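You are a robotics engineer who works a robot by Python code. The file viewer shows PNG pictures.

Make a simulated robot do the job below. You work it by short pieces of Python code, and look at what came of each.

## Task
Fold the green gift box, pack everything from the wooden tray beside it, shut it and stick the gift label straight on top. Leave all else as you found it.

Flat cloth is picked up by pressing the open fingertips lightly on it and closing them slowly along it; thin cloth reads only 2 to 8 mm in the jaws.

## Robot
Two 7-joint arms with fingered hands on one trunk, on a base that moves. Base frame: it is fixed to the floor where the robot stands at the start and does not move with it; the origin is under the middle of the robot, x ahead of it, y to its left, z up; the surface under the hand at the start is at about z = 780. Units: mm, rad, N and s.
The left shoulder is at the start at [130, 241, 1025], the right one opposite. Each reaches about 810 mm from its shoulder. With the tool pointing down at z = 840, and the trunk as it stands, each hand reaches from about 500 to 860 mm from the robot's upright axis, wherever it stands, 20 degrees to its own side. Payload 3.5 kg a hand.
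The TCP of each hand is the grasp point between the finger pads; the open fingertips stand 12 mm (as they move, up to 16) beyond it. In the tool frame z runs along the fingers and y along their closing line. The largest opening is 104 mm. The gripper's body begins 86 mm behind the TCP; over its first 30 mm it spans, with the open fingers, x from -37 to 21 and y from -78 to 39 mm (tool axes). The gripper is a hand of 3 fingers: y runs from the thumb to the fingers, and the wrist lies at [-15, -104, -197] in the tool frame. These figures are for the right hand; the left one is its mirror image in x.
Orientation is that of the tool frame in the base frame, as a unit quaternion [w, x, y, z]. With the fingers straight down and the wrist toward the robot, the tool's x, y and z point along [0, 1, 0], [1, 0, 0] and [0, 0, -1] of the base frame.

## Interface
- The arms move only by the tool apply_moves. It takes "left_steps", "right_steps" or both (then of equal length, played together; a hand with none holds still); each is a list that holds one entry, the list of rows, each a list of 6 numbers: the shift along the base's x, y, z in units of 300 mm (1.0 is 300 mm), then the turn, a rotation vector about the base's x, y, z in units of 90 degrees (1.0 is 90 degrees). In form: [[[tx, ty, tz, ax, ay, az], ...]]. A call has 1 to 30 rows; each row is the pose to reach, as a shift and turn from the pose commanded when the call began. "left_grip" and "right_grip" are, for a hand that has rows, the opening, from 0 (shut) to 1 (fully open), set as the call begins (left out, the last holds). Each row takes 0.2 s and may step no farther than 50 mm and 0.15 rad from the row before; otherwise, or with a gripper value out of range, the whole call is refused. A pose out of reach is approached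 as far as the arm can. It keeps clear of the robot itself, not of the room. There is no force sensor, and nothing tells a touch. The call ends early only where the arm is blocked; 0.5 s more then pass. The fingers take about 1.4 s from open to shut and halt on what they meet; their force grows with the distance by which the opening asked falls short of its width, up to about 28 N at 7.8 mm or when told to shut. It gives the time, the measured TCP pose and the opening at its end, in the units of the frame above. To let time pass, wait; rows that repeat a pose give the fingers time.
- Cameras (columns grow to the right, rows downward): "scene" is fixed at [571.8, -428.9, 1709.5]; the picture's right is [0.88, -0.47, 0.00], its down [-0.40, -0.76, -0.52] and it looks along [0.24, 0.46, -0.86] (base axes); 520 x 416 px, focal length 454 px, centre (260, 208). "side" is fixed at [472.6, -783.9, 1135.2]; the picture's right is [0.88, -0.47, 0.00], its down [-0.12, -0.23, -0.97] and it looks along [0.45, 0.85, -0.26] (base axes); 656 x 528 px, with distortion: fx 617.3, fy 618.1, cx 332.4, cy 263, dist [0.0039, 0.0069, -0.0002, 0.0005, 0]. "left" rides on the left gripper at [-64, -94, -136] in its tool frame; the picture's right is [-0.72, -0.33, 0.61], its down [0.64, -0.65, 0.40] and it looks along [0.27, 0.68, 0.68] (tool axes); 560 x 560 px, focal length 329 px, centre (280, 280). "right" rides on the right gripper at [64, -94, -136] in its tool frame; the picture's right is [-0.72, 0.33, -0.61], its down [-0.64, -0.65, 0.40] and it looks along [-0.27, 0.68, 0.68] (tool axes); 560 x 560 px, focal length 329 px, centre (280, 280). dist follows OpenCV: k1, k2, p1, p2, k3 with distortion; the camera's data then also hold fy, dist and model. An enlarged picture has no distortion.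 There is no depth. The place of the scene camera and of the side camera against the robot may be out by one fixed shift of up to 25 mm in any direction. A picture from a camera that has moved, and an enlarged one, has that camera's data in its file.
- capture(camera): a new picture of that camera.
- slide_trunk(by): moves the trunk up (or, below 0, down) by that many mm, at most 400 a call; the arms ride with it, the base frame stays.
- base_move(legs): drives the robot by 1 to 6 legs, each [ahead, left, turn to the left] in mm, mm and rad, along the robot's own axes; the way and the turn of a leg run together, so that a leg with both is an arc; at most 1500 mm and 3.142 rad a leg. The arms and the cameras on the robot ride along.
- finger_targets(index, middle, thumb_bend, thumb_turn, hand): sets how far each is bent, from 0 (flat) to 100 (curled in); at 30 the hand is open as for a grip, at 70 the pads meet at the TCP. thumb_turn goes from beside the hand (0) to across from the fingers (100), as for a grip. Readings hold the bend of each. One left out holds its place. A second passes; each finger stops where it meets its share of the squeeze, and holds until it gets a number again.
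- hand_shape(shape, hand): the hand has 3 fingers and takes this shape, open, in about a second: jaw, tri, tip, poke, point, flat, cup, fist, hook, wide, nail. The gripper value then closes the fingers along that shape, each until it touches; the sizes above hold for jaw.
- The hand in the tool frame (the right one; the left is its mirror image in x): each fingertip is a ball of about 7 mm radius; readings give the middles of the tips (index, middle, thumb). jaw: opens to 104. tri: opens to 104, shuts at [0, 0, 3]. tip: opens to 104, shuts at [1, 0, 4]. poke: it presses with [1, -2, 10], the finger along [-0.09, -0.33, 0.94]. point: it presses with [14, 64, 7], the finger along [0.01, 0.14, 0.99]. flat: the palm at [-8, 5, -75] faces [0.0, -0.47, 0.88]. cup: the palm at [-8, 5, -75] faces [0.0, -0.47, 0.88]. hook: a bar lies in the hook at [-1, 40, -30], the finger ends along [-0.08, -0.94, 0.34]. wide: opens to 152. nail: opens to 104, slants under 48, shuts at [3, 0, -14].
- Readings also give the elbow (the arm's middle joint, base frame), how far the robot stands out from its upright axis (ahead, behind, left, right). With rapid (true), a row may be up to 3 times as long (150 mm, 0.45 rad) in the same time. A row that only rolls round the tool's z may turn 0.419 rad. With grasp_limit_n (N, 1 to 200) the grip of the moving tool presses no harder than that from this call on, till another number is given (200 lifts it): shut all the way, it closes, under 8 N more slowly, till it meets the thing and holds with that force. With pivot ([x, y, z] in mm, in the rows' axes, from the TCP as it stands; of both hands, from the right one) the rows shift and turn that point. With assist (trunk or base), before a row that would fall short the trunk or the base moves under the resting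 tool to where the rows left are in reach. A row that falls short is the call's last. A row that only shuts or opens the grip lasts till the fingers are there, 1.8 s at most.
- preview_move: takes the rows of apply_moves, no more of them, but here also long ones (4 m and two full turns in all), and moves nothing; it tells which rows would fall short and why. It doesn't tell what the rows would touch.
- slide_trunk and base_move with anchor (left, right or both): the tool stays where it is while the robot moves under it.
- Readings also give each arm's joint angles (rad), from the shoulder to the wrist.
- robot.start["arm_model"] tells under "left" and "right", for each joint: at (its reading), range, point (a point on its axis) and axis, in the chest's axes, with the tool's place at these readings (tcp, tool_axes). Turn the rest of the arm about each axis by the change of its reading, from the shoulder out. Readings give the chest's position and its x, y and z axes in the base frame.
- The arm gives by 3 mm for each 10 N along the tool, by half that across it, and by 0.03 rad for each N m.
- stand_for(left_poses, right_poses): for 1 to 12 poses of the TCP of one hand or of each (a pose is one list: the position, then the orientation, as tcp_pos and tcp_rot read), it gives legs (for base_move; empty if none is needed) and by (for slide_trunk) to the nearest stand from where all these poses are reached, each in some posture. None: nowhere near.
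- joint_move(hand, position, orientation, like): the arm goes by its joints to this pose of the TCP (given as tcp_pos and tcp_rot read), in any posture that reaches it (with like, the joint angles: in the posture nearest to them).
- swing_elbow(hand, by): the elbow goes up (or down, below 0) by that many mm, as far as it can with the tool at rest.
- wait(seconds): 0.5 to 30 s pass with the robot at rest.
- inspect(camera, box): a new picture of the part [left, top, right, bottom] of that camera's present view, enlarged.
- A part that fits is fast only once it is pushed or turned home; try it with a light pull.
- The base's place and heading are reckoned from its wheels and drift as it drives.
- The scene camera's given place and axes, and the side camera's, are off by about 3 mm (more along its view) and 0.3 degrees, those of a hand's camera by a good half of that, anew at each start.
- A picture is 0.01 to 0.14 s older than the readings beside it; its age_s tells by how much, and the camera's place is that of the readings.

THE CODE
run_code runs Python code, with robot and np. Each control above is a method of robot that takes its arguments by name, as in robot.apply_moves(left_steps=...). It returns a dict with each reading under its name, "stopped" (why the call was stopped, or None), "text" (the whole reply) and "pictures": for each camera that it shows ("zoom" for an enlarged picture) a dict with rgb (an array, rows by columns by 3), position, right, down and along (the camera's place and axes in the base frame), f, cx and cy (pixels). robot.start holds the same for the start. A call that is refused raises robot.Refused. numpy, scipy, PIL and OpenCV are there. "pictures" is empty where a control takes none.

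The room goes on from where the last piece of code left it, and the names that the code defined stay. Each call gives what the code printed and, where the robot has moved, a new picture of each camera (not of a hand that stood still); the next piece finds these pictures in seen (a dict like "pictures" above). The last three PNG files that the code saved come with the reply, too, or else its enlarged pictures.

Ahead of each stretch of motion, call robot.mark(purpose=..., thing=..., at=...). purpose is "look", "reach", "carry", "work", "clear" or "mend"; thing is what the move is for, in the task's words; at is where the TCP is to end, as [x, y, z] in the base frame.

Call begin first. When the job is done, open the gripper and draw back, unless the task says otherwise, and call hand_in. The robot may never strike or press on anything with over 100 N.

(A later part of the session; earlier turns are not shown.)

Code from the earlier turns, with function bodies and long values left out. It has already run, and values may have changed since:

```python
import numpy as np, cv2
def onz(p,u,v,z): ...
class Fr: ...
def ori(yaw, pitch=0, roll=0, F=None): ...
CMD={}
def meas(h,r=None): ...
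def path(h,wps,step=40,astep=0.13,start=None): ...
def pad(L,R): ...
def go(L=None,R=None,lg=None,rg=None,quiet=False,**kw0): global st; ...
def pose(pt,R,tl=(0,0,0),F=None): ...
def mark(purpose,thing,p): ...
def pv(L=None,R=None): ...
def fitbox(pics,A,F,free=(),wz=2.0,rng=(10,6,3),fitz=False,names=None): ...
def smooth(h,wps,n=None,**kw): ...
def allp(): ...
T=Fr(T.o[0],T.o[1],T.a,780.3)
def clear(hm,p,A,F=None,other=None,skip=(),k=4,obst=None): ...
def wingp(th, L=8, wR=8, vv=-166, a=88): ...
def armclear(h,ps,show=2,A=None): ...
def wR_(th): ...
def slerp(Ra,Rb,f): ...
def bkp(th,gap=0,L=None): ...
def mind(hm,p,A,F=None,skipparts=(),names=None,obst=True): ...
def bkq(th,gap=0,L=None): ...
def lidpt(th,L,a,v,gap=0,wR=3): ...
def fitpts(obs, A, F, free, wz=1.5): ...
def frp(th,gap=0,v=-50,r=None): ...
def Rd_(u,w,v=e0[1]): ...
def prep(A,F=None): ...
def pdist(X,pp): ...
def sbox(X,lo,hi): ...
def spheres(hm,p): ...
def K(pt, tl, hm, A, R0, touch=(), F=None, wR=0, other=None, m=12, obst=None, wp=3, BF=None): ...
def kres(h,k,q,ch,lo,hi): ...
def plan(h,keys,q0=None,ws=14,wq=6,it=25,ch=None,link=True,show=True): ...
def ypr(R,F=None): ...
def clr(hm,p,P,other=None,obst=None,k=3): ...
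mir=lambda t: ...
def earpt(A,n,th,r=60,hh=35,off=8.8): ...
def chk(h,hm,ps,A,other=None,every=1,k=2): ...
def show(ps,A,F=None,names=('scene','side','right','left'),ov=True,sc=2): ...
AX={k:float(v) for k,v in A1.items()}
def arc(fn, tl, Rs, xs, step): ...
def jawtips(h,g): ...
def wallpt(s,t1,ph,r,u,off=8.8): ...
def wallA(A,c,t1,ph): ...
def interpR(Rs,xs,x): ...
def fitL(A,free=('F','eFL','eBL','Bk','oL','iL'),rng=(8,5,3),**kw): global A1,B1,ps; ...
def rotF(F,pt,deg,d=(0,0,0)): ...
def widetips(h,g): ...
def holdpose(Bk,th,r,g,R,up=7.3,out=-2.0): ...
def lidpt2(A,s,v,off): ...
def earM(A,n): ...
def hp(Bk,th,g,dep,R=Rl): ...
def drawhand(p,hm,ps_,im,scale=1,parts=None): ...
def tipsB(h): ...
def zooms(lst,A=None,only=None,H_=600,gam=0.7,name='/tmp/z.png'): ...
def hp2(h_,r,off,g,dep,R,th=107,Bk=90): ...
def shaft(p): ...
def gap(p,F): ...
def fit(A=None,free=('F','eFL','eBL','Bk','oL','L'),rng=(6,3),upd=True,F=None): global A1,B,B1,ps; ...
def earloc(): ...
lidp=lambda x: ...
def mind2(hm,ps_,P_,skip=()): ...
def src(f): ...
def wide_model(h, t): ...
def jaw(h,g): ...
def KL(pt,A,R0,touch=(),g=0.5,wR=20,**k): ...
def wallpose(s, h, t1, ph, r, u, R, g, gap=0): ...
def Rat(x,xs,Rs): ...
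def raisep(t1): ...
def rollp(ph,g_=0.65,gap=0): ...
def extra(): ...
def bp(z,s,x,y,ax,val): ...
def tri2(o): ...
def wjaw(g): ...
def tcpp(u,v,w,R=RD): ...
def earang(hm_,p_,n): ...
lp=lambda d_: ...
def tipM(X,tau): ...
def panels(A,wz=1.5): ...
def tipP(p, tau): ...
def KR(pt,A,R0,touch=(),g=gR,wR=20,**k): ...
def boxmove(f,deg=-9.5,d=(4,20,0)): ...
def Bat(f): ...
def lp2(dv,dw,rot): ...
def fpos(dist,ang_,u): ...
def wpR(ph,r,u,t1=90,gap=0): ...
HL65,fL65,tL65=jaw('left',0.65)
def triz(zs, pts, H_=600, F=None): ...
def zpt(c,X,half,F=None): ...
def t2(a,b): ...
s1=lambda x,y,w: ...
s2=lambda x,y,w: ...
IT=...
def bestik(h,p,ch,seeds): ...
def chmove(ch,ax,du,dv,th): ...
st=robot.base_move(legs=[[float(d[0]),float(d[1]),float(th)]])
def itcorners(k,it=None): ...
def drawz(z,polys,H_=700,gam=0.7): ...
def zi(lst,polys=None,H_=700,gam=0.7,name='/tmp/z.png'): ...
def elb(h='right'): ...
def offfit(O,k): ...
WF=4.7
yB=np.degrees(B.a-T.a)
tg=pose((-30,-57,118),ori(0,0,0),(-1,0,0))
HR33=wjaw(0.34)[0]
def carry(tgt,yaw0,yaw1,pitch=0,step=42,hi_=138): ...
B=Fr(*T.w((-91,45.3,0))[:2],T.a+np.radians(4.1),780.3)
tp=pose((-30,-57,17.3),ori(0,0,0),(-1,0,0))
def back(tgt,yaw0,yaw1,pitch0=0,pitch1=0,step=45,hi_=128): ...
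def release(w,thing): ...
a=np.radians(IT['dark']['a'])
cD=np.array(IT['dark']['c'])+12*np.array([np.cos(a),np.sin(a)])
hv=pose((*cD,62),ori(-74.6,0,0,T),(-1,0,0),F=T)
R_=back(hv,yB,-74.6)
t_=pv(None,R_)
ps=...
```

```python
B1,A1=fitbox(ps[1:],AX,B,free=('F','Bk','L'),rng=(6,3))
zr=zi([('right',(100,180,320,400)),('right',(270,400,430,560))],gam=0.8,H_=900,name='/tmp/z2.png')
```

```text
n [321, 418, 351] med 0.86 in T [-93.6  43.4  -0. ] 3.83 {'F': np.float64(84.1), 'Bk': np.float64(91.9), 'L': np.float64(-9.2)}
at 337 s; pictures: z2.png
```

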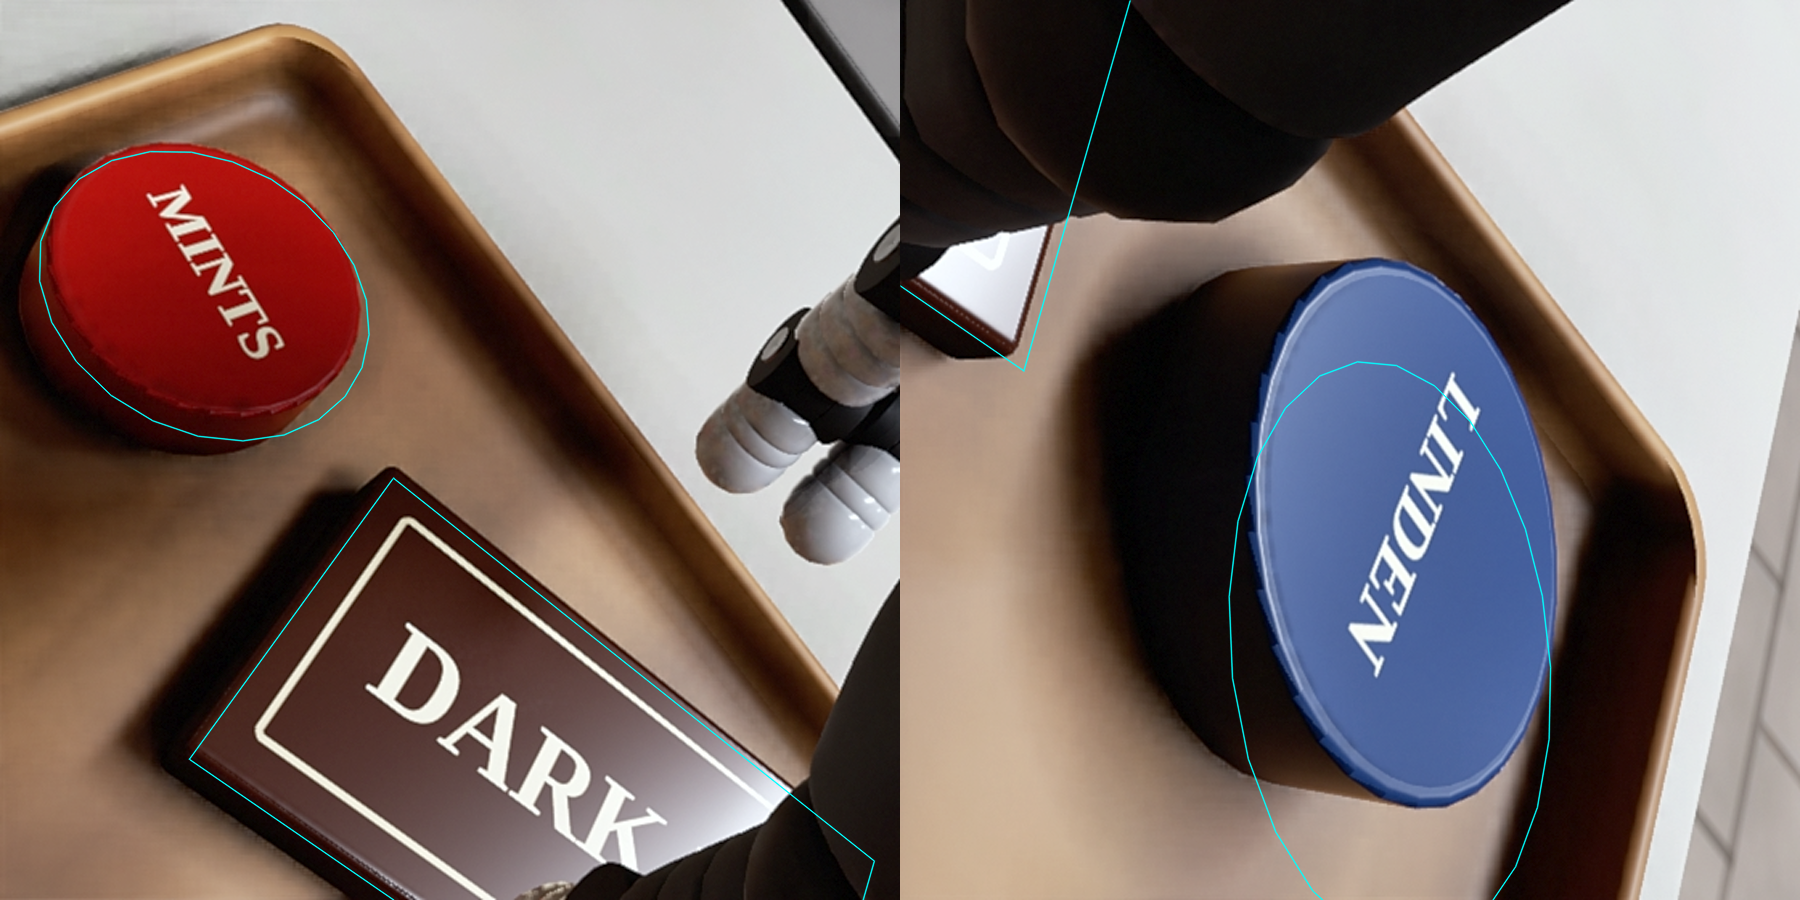

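```python
k=560/900
def bp(z,pts,w,k=k,x0=0): return np.array([T.l(onz(z,(x-x0)*k,y*k,780.3+w)) for x,y in pts]).round(1)
def circ(X):
    A_=np.c_[2*X[:,:2],np.ones(len(X))];s=np.linalg.lstsq(A_,(X[:,:2]**2).sum(1),rcond=None)[0];return s[:2].round(1),(2*np.sqrt(s[2]+s[0]**2+s[1]**2)).round(1)
print('rim outer',bp(zr[0],[(365,72),(600,372),(840,690)],17).tolist())
print('rim inner top',bp(zr[0],[(345,85),(580,385),(822,705)],17).tolist())
print('rim foot',bp(zr[0],[(330,150),(560,440),(790,745)],WF+2).tolist())
print('back rim',bp(zr[0],[(5,108),(240,35),(10,140),(240,62)],17).tolist())
print('dark',bp(zr[0],[(393,466),(188,752),(795,788)],15).tolist(),bp(zr[1],[(1015,347)],15,x0=900).tolist())
print('mints',circ(bp(zr[0],[(165,143),(300,195),(360,305),(250,412),(100,365),(50,240)],20)))
for w in(25,27,29):print('blue',w,circ(bp(zr[1],[(1385,259),(1500,360),(1557,570),(1440,807),(1320,740),(1252,470),(1290,320)],w,x0=900)))
print('blue foot',circ(bp(zr[1],[(1225,272),(1105,400),(1120,600),(1200,745),(1250,778)],WF,x0=900)))
print('front rim',bp(zr[1],[(1700,620),(1642,890),(1680,620),(1620,890)],17,x0=900).tolist())
```

```text
rim outer [[105.8, -772.5, 17.0], [38.3, -773.0, 17.0], [-35.3, -771.7, 17.0]]
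rim inner top [[104.9, -766.8, 17.0], [38.7, -767.2, 17.0], [-34.2, -765.9, 17.0]]
rim foot [[98.9, -763.8, 6.7], [33.0, -764.4, 6.7], [-37.9, -762.8, 6.7]]
back rim [[119.9, -711.8, 17.0], [119.3, -755.0, 17.0], [115.3, -709.3, 17.0], [115.0, -751.4, 17.0]]
dark [[46.2, -727.0, 15.0], [31.5, -675.0, 15.0], [-40.0, -750.6, 15.0]] [[-72.1, -704.5, 15.0]]
mints (array([  84.3, -719.7]), np.float64(45.5))
blue 25 (array([-122.2, -724.4]), np.float64(53.2))
blue 27 (array([-120.4, -723. ]), np.float64(52.6))
blue 29 (array([-118.5, -721.6]), np.float64(52.0))
blue foot (array([-118.3, -722.3]), np.float64(52.1))
front rim [[-181.7, -756.6, 17.0], [-181.7, -722.8, 17.0], [-178.1, -753.8, 17.0], [-178.1, -720.3, 17.0]]
at 337 s; pictures: none, as the robot has not moved
```

```python
IT['dark'].update(c=(-13,-715.8),W=54,L=108,a=15.7);IT['mints'].update(c=(84,-719.3),W=47,L=47);IT['blue'].update(c=(-119,-722),W=52,L=52,top=28.5,H=23.8)
a=np.radians(15.7);cD=np.array(IT['dark']['c'])+8*np.array([np.cos(a),np.sin(a)])
Rg=ori(-74.3,0,0,T);pg=pose((*cD,15.6),Rg,(0,1.5,0),F=T)
R_=path('right',[((pg[0]+[0,0,18]),Rg,15),(*pg,9)]);t_=pv(None,R_);print(len(R_),t_)
mark('reach','DARK 70 bar',pg)
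go(None,R_)
if abs(meas('right')[0][2]-pg[0][2])<2.5:
    go(None,[pg],rg=0,grasp_limit_n=14)
zs=zi([('side',(430,400,600,528)),('right',(150,200,400,450))],H_=700,polys=[])
```

```text
4 ok
["right joints allow a turn about the tool's z of: [1.047, -0.873]"]
l tcp [-122.3  190.8  139. ] meas-cmd [-0.3  0.4 -0.1] rot [0. 0. 0.] open 69.0 q [1.2, 0.84, -0.91, 1.54, 1.74, -1.41, -0.95]
   tips [[-111.8, 150.6, 134.6], [-95.7, 157.5, 135.3], [-137.5, 228.1, 136.0]] [44.0, 44.0, 43.0, 99.0]
r tcp [  30.4 -761.2   17.6] meas-cmd [-0.5  0.4  2. ] rot [-0.2  0.1 -0.5] open 63.4 q [1.11, 1.52, -1.5, 1.36, 0.93, -1.12, 1.88]
   tips [[44.0, -797.8, 13.5], [26.8, -800.6, 14.4], [22.5, -721.6, 14.3]] [46.0, 46.0, 46.0, 99.0]
["right joints allow a turn about the tool's z of: [1.047, -0.873]"]
l tcp [-121.9  190.4  139.1] meas-cmd [0. 0. 0.] rot [0. 0. 0.] open 69.0 q [1.2, 0.84, -0.91, 1.54, 1.74, -1.41, -0.95]
   tips [[-111.4, 150.2, 134.7], [-95.4, 157.2, 135.4], [-137.2, 227.7, 136.1]] [44.0, 44.0, 43.0, 99.0]
r tcp [  29.5 -762.1   17.6] meas-cmd [-1.4 -0.4  2. ] rot [-0.1  0.1 -0.5] open 49.7 q [1.11, 1.52, -1.5, 1.35, 0.93, -1.11, 1.88]
   tips [[41.7, -791.9, 14.2], [24.5, -795.5, 13.5], [22.3, -729.2, 14.5]] [51.0, 51.0, 50.0, 100.0]
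at 339 s; pictures: scene, right, side, z.png
```

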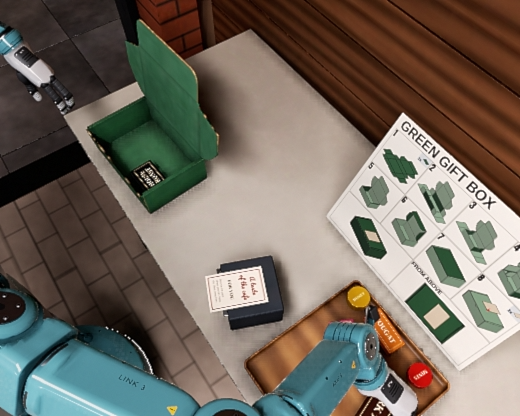

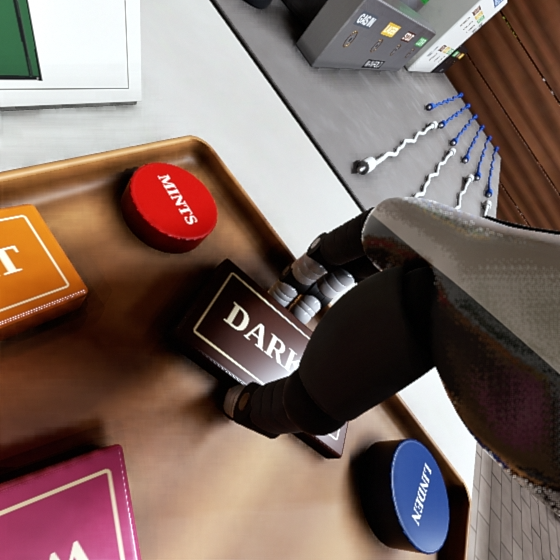

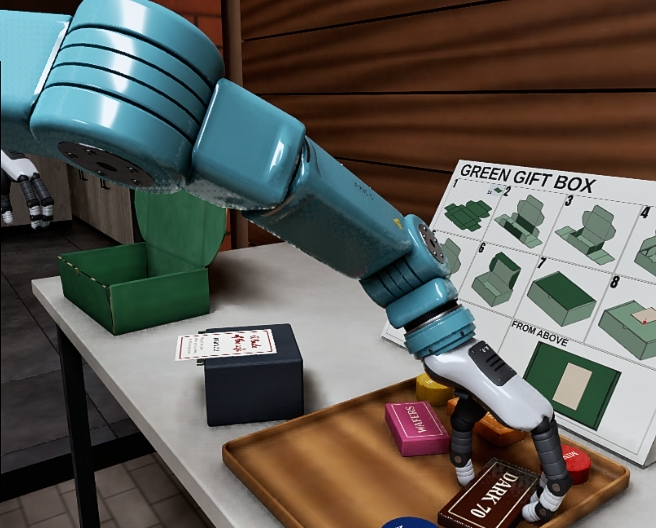

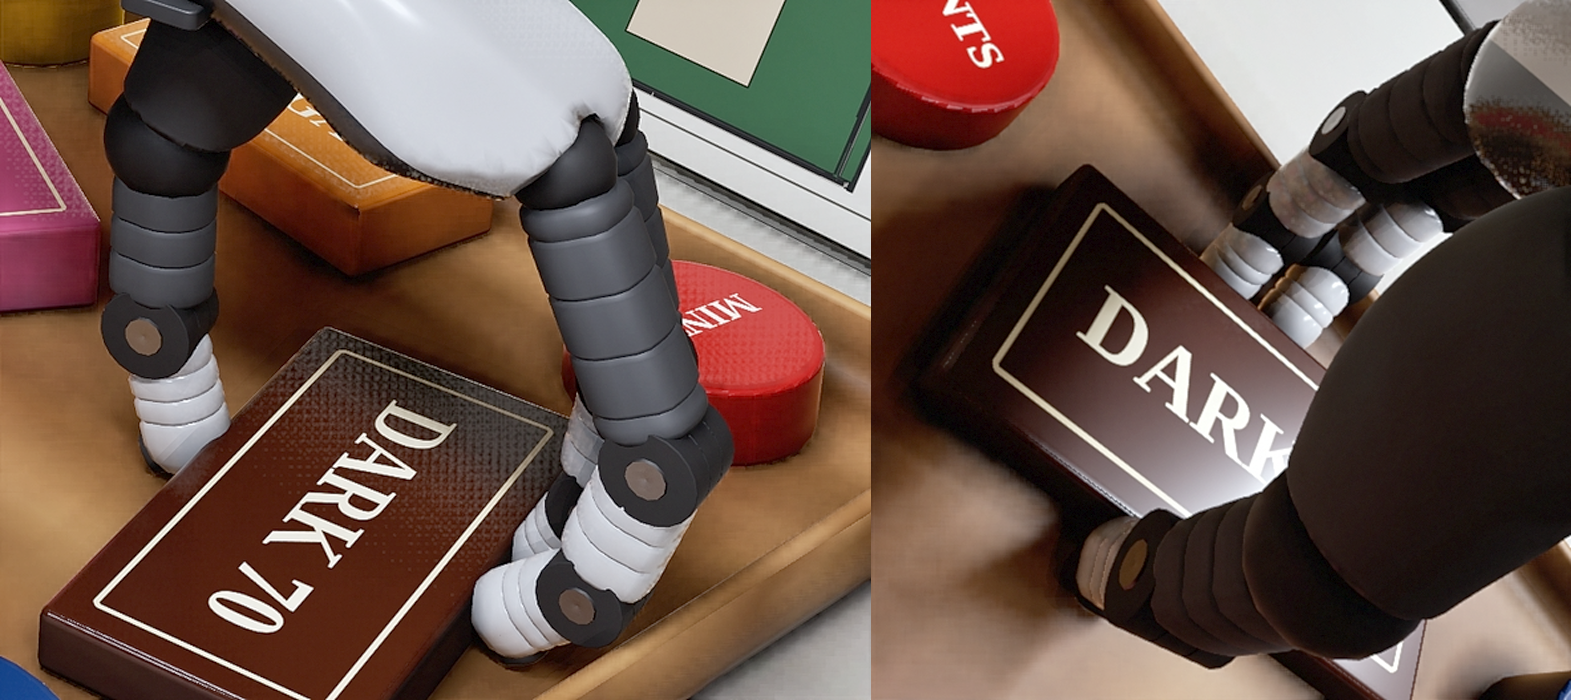

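```python
tlD=np.array([-7,0,0.]);tg=pose((-29,46,116),ori(0,0,0),tlD)
R_=carry(tg,-74.3,yB,step=38);t_=pv(None,R_)
print(len(R_),t_);chk('right',HR33,R_,AX,every=3)
if t_=='ok':
    mark('carry','DARK 70 bar',tg)
    p0=CMD['right'];R_=[(p0[0]+[0,0,5],p0[1])]+R_
    go(None,R_[:3],quiet=True);print(st['right_opening'])
    if st['right_opening']>45:
        go(None,R_[3:]);print(elb())
        ps=allp();B1,A1=fitbox(ps[:2],AX,B,free=('F','L'),rng=(6,3));show(ps,A1,B1)
```

```text
26 ok
  r 0 [  31. -762.   27.] table/mid3:12 stand/wrist:124
  r 3 [  31. -734.   88.] table/mid3:73 stand/th3:156
  r 6 [  33. -627.  123.] stand/th3:60 table/mid3:108
  r 9 [  37. -515.  133.] stand/th3:30 label/th3:112
  r 12 [  37. -402.  140.] stand/mid3:36 label/th3:68
  r 15 [   5. -295.  139.] stand/mid3:73 label/th3:93
  r 18 [ -20. -185.  137.] wR/mid1:55 oR/th3:61
  r 21 [-35. -73. 135.] F/th3:42 iR/mid3:48
  r 24 [-32.  37. 120.] F/th3:30 L/mid1:58
  r 25 [-29.  53. 116.] F/th3:28 L/mid1:55
48.5
["right joints allow a turn about the tool's z of: [0.524, -2.269]"]
l tcp [-121.9  190.3  139. ] meas-cmd [ 0.1 -0.1 -0.1] rot [0. 0. 0.] open 69.0 q [1.2, 0.84, -0.91, 1.54, 1.74, -1.41, -0.95]
   tips [[-111.4, 150.1, 134.6], [-95.3, 157.0, 135.3], [-137.1, 227.6, 136.0]] [44.0, 44.0, 43.0, 99.0]
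r tcp [-30.6  51.9 115.7] meas-cmd [-1.6 -1.1 -0.3] rot [-0.1 -0.1 -0.1] open 48.4 q [1.59, -0.11, -1.62, 1.27, 0.81, -1.61, 1.73]
   tips [[1.0, 58.1, 112.3], [0.6, 41.0, 112.2], [-63.9, 52.4, 112.0]] [52.0, 51.0, 51.0, 100.0]
[-197. -205.  336.]
n [166, 257] med 0.72 in T [-93.4  43.9   0. ] 3.55 {'F': np.float64(85.1), 'L': np.float64(-6.3)}
at 345 s; pictures: scene, right, side, fixed.png, hands.png
```

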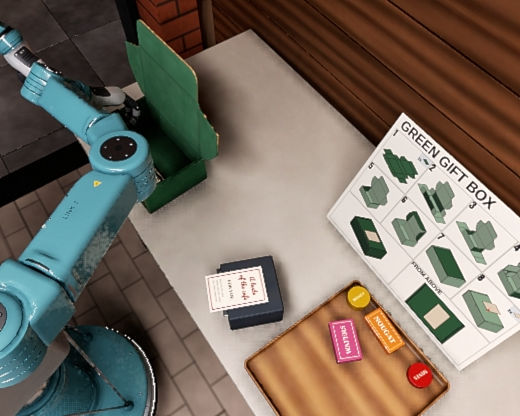

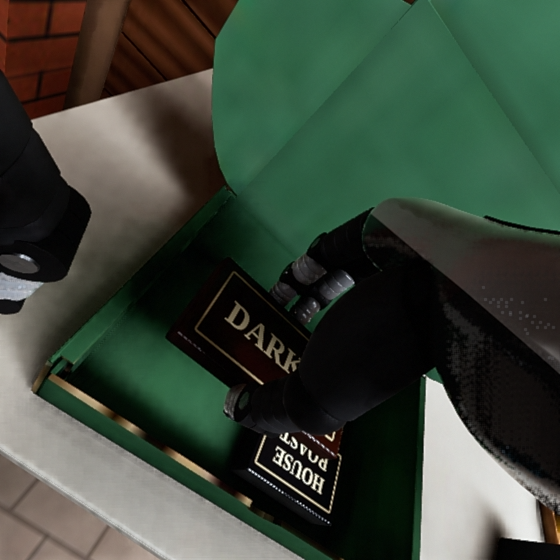

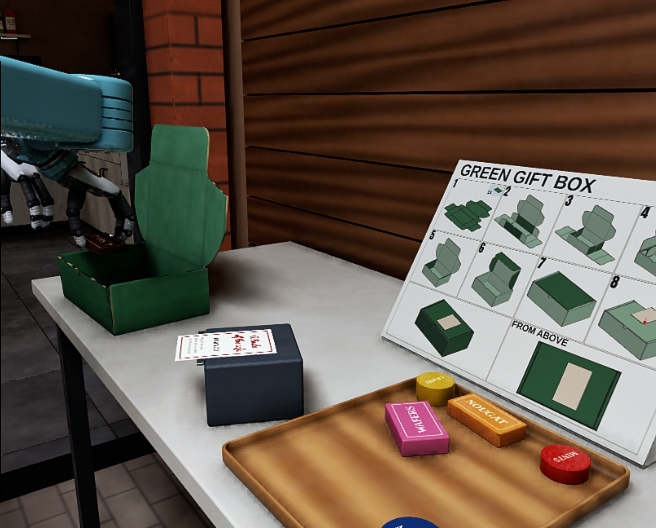

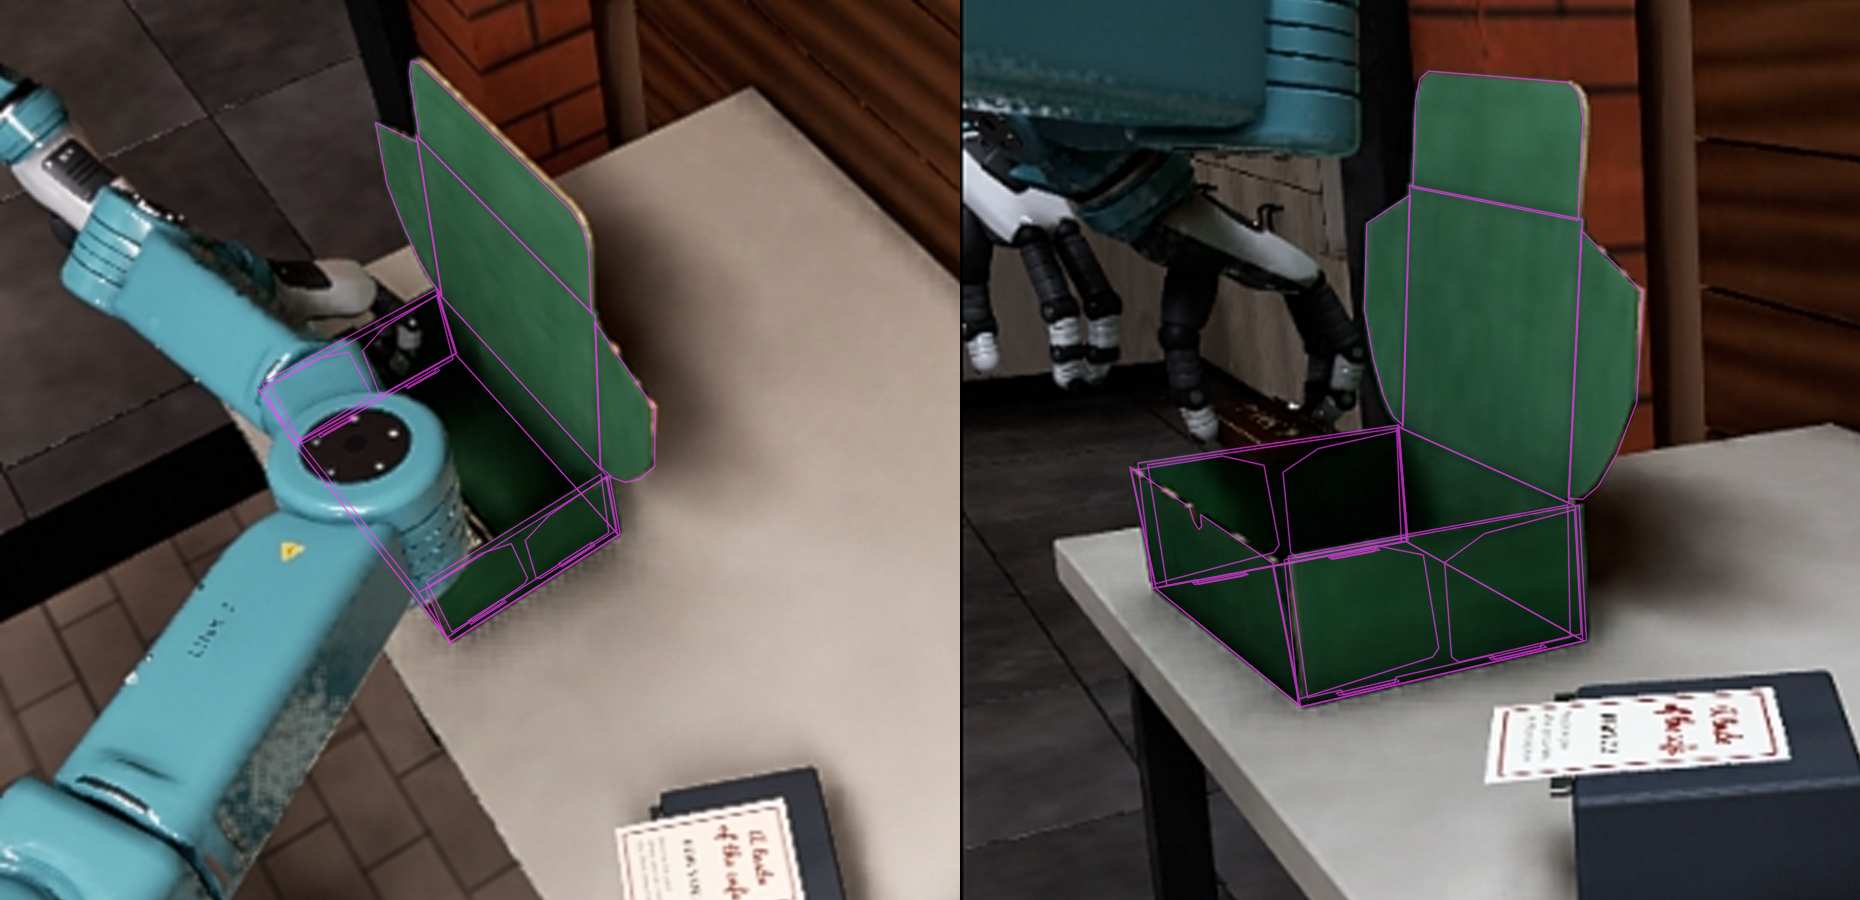

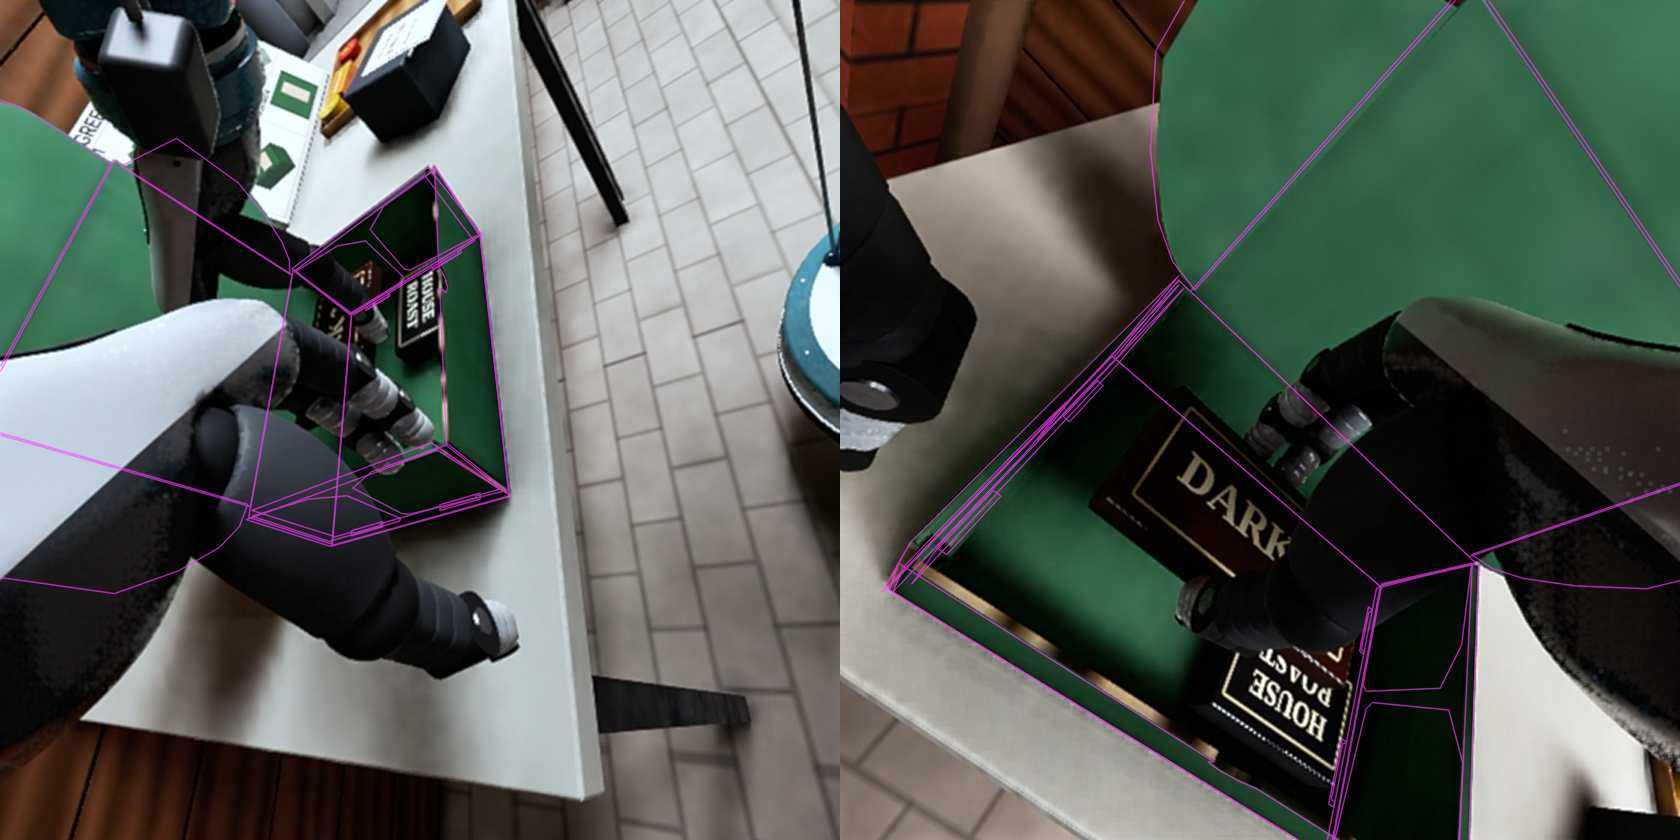

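```python
B=Fr(B1.o[0],B1.o[1],B1.a,780.3);AX.update(F=85)
pr_=ps[0]
print('roast corners',[B.l(onz(pr_,x,y,780.3+25)).round(1) for x,y in[(247,467),(333,523)]])
p,R=meas('right');wt=B.l(p)[2]-2.6
print('dark corners',[B.l(onz(pr_,x,y,780.3+wt)).round(1) for x,y in[(230,258),(178,331),(340,452)]])
tp=pose((-27,47,15.2),ori(0,0,0),tlD)
R_=path('right',[(tp[0]+[0,0,22],tp[1],20),(tp[0]+[0,0,6],tp[1],16),(*tp,6)])
L_=smooth('left',[pose((-132,255,142),CMD['left'][1])],step=22)
t_=pv(L_,R_);print(len(L_),len(R_),t_)
L2,R2=pad(L_,R_);chk('right',HR33,R2,AX,other=(HL65,L2),k=4)
```

```text
roast corners [array([-56.9, -12.8,  25. ]), array([ -55.8, -101.9,   25. ])]
dark corners [array([  0.5,  95.9, 113.1]), array([-52.6,  95.5, 113.1]), array([-51.5, -11.2, 113.1])]
4 6 ok
  r 0 [-27.  54.  96.] F/th3:20 other/cam:28 L/mid1:51 iL/idx3:53
  r 1 [-27.  54.  77.] F/th3:17 other/cam:42 L/mid1:49 iL/idx2:50
  r 2 [-27.  54.  57.] F/th3:15 base/mid3:39 table/mid3:42 L/mid1:47
  r 3 [-27.  54.  37.] F/th3:14 base/mid3:19 table/mid3:22 Bk/mid1:46
  r 4 [-27.  54.  21.] base/mid3:3 table/mid3:6 F/th3:12 iL/th1:44
  r 5 [-27.  54.  15.] base/mid3:-3 table/mid3:0 F/th3:12 iL/th1:43
at 345 s; pictures: scene, side
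```

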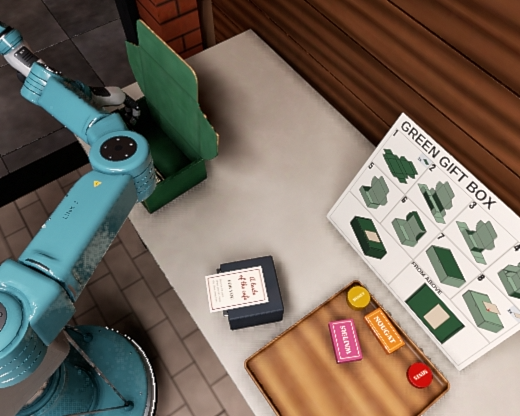

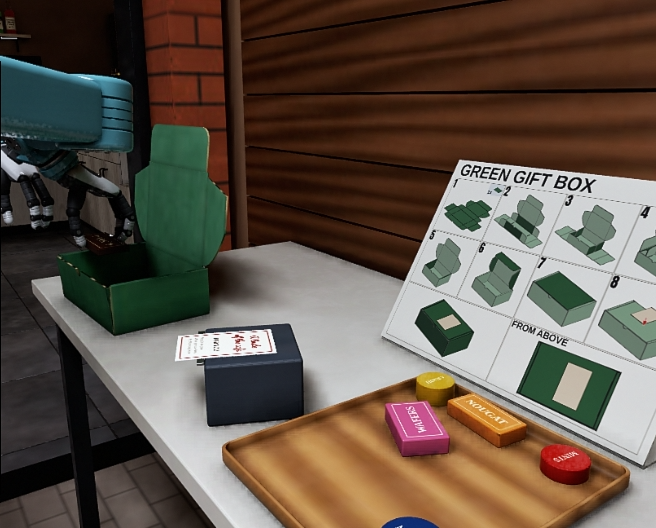

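```python
tp=pose((-28,60,15.4),ori(0,0,0))
R_=path('right',[(tp[0]+[0,0,80],tp[1],22),(tp[0]+[0,0,22],tp[1],20),(tp[0]+[0,0,6],tp[1],16),(*tp,6)])
t_=pv(L_,R_);print(len(L_),len(R_),t_)
if t_=='ok':
    mark('carry','DARK 70 bar',tp);go(L_,R_);print(elb())
    ps=allp();zs=zi([('right',(100,180,400,480)),zpt('left',(-30,20,10),55)],polys=[],gam=0.5)
```

```text
4 6 ok
["left joints allow a turn about the tool's z of: [1.92, -3.84]", "right joints allow a turn about the tool's z of: [0.349, -2.094]"]
l tcp [-131.3  255.8  142.4] meas-cmd [0.7 0.8 0.4] rot [0. 0. 0.] open 69.0 q [1.22, 0.89, -0.87, 1.38, 1.79, -1.51, -1.13]
   tips [[-120.4, 215.6, 138.0], [-104.4, 222.7, 138.7], [-146.9, 292.9, 139.4]] [44.0, 44.0, 43.0, 99.0]
r tcp [-29.   59.5  18.2] meas-cmd [-1.  -0.5  2.8] rot [-0.1 -0.2 -0.1] open 48.1 q [1.35, -0.18, -1.62, 1.06, 0.58, -1.47, 1.71]
   tips [[2.6, 65.6, 14.9], [2.2, 48.5, 14.7], [-63.2, 58.4, 14.8]] [52.0, 51.0, 51.0, 100.0]
[-226. -197.  271.]
at 348 s; pictures: scene, right, left, side, z.png
```

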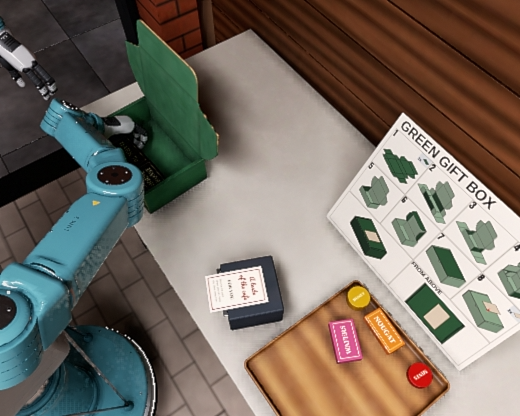

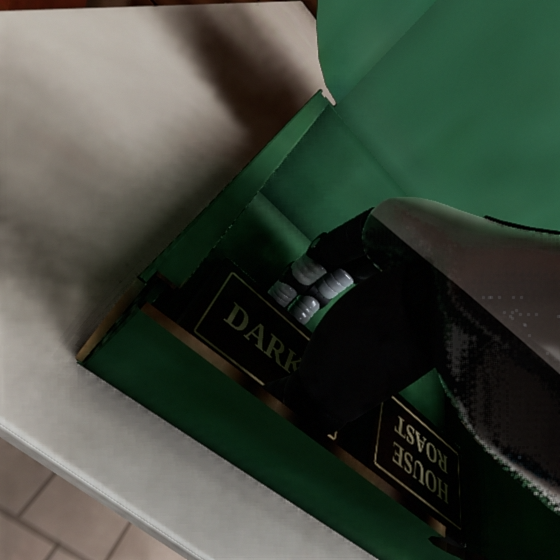

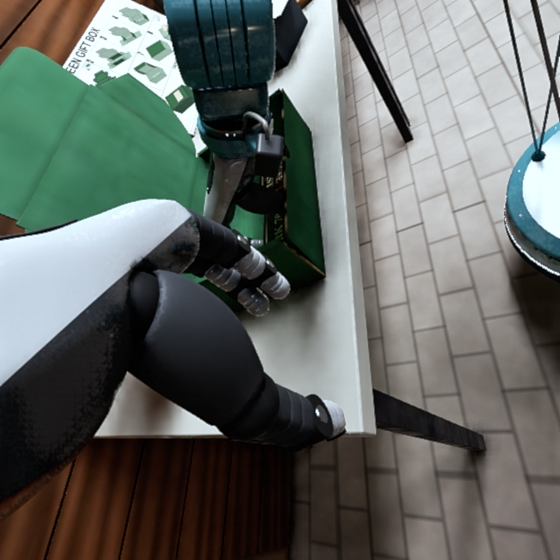

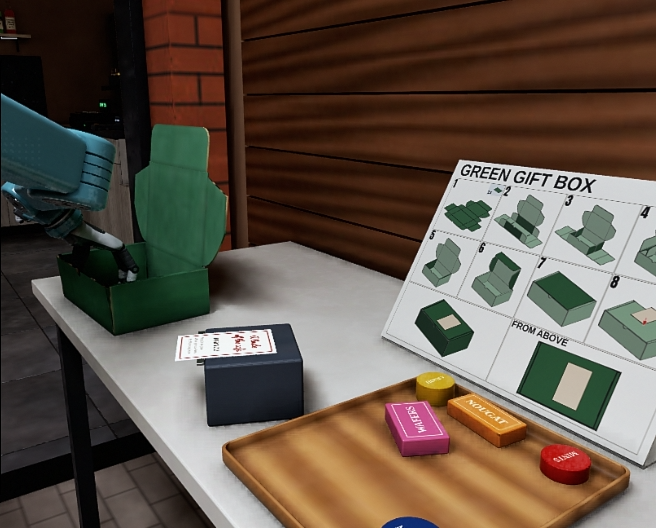

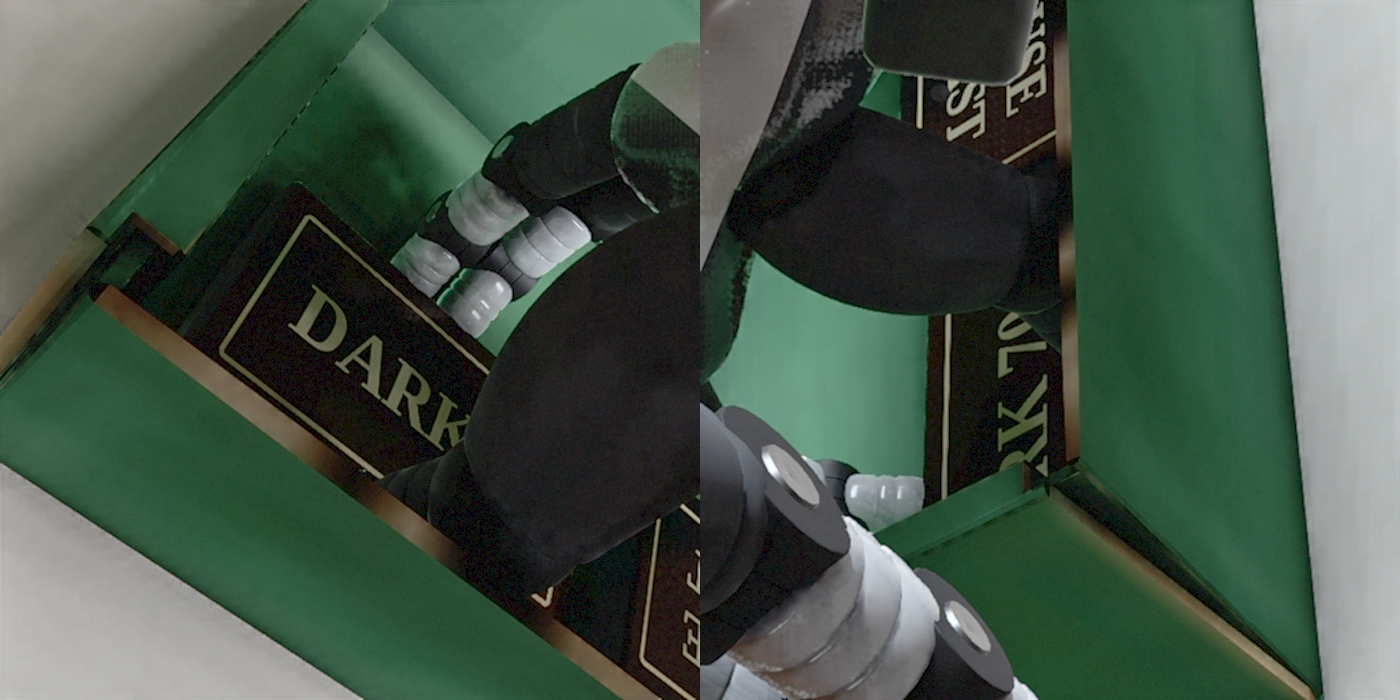

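```python
def release(w,thing,dz=2):
    p=(CMD['right'][0]+[0,0,dz],CMD['right'][1]);mark('clear',thing,p);go(None,[p],rg=w/152,quiet=True,grasp_limit_n=200)
def down(pg,start,h=18): return path('right',[(pg[0]+[0,0,h],pg[1],22),(*pg,9)],start=start)
IT['dark']['gone']=1;IT['wafers']['c']=(9,-585.8)
Rg=ori(-27.4,0,0,T);pg=pose((*IT['wafers']['c'],19),Rg,(-1,1.5,0),F=T);hv=(pg[0]+[0,0,50],Rg)
release(60,'DARK 70 bar');print(st['right_opening'])
R_=back(hv,yB,-27.4);R_+=down(pg,R_[-1]);t_=pv(None,R_);print(len(R_),t_);chk('right',wjaw(0.4)[0],R_,AX,every=3)
if t_=='ok':
    mark('reach','WAFERS box',pg);go(None,R_);print(elb())
    ps=allp();zs=zi([('right',(150,200,400,450)),('side',(360,350,520,480)),zpt('scene',(-10,0,20),45)],gam=0.7,H_=600)
```

```text
53.4
25 ok
  r 0 [-28.  60.  30.] F/th3:8 base/mid3:13
  r 3 [-30.  41. 106.] F/th3:19 L/mid1:52
  r 6 [-25. -83. 127.] iR/mid3:37 F/th3:38
  r 9 [ -11. -210.  128.] wR/mid1:51 oR/th3:79
  r 12 [  25. -333.  128.] stand/th3:42 label/th3:57
  r 15 [  53. -457.  125.] stand/th3:23 label/th3:86
  r 18 [  59. -581.  103.] stand/th3:27 table/mid3:88
  r 21 [  62. -633.   53.] table/mid3:38 stand/th3:72
  r 24 [  62. -633.   19.] table/mid3:4 stand/cam:49
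["right joints allow a turn about the tool's z of: [2.269, -0.524]"]
l tcp [-131.   255.8  142.9] meas-cmd [1.  0.8 0.9] rot [0. 0. 0.] open 69.0 q [1.22, 0.89, -0.86, 1.38, 1.79, -1.51, -1.12]
   tips [[-120.1, 215.7, 138.5], [-104.1, 222.8, 139.2], [-146.6, 293.0, 139.9]] [44.0, 44.0, 43.0, 99.0]
r tcp [  62.4 -632.8   18.5] meas-cmd [ 0.   0.4 -0.5] rot [ 0.2  0.2 -0. ] open 61.0 q [1.2, 1.61, -1.6, 1.74, 0.7, -0.81, 1.53]
   tips [[97.1, -647.2, 14.3], [88.8, -661.7, 13.6], [29.4, -613.6, 14.6]] [47.0, 47.0, 47.0, 99.0]
[-307. -651.  366.]
at 354 s; pictures: scene, right, side
```

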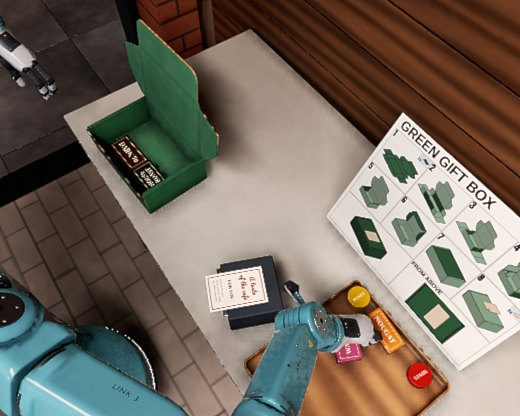

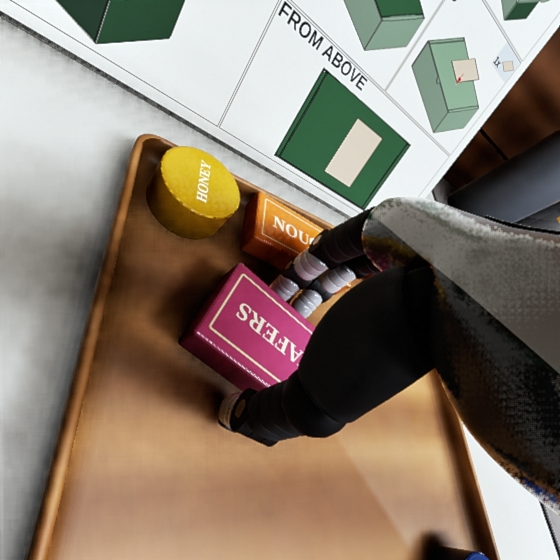

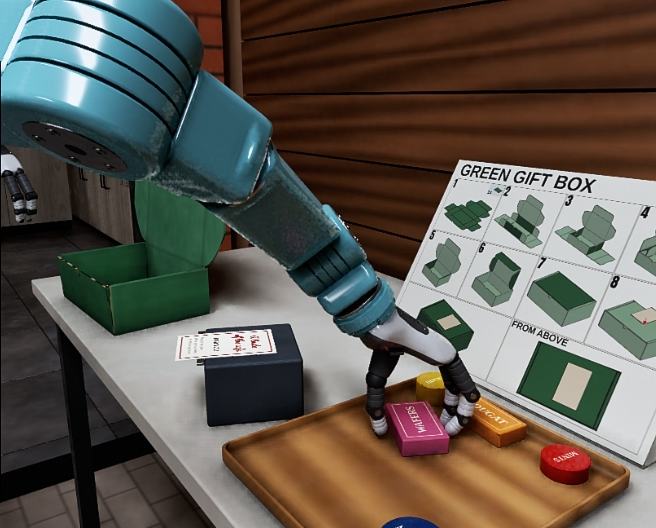

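```python
mark('reach','WAFERS box',pg);go(None,[pg],rg=0,grasp_limit_n=15)
ps=allp()
zr=zi([('right',(120,115,290,285)),zpt('scene',(-10,0,20),45)],gam=0.8,H_=900,polys=[T.w(itcorners(k)) for k in('honey','nougat')],name='/tmp/z2.png')
```

```text
["right joints allow a turn about the tool's z of: [2.269, -0.524]"]
l tcp [-133.1  254.2  142.7] meas-cmd [-1.1 -0.8  0.7] rot [0. 0. 0.] open 69.0 q [1.22, 0.89, -0.86, 1.38, 1.79, -1.51, -1.12]
   tips [[-122.3, 214.1, 138.3], [-106.3, 221.2, 139.0], [-148.7, 291.3, 139.7]] [44.0, 44.0, 43.0, 99.0]
r tcp [  62.2 -632.9   18.7] meas-cmd [-0.2  0.3 -0.3] rot [ 0.1  0.  -0. ] open 41.5 q [1.2, 1.61, -1.6, 1.74, 0.7, -0.82, 1.54]
   tips [[89.0, -642.0, 14.9], [81.3, -657.1, 14.8], [34.2, -616.8, 15.4]] [54.0, 54.0, 54.0, 100.0]
at 355 s; pictures: scene, right, side
```

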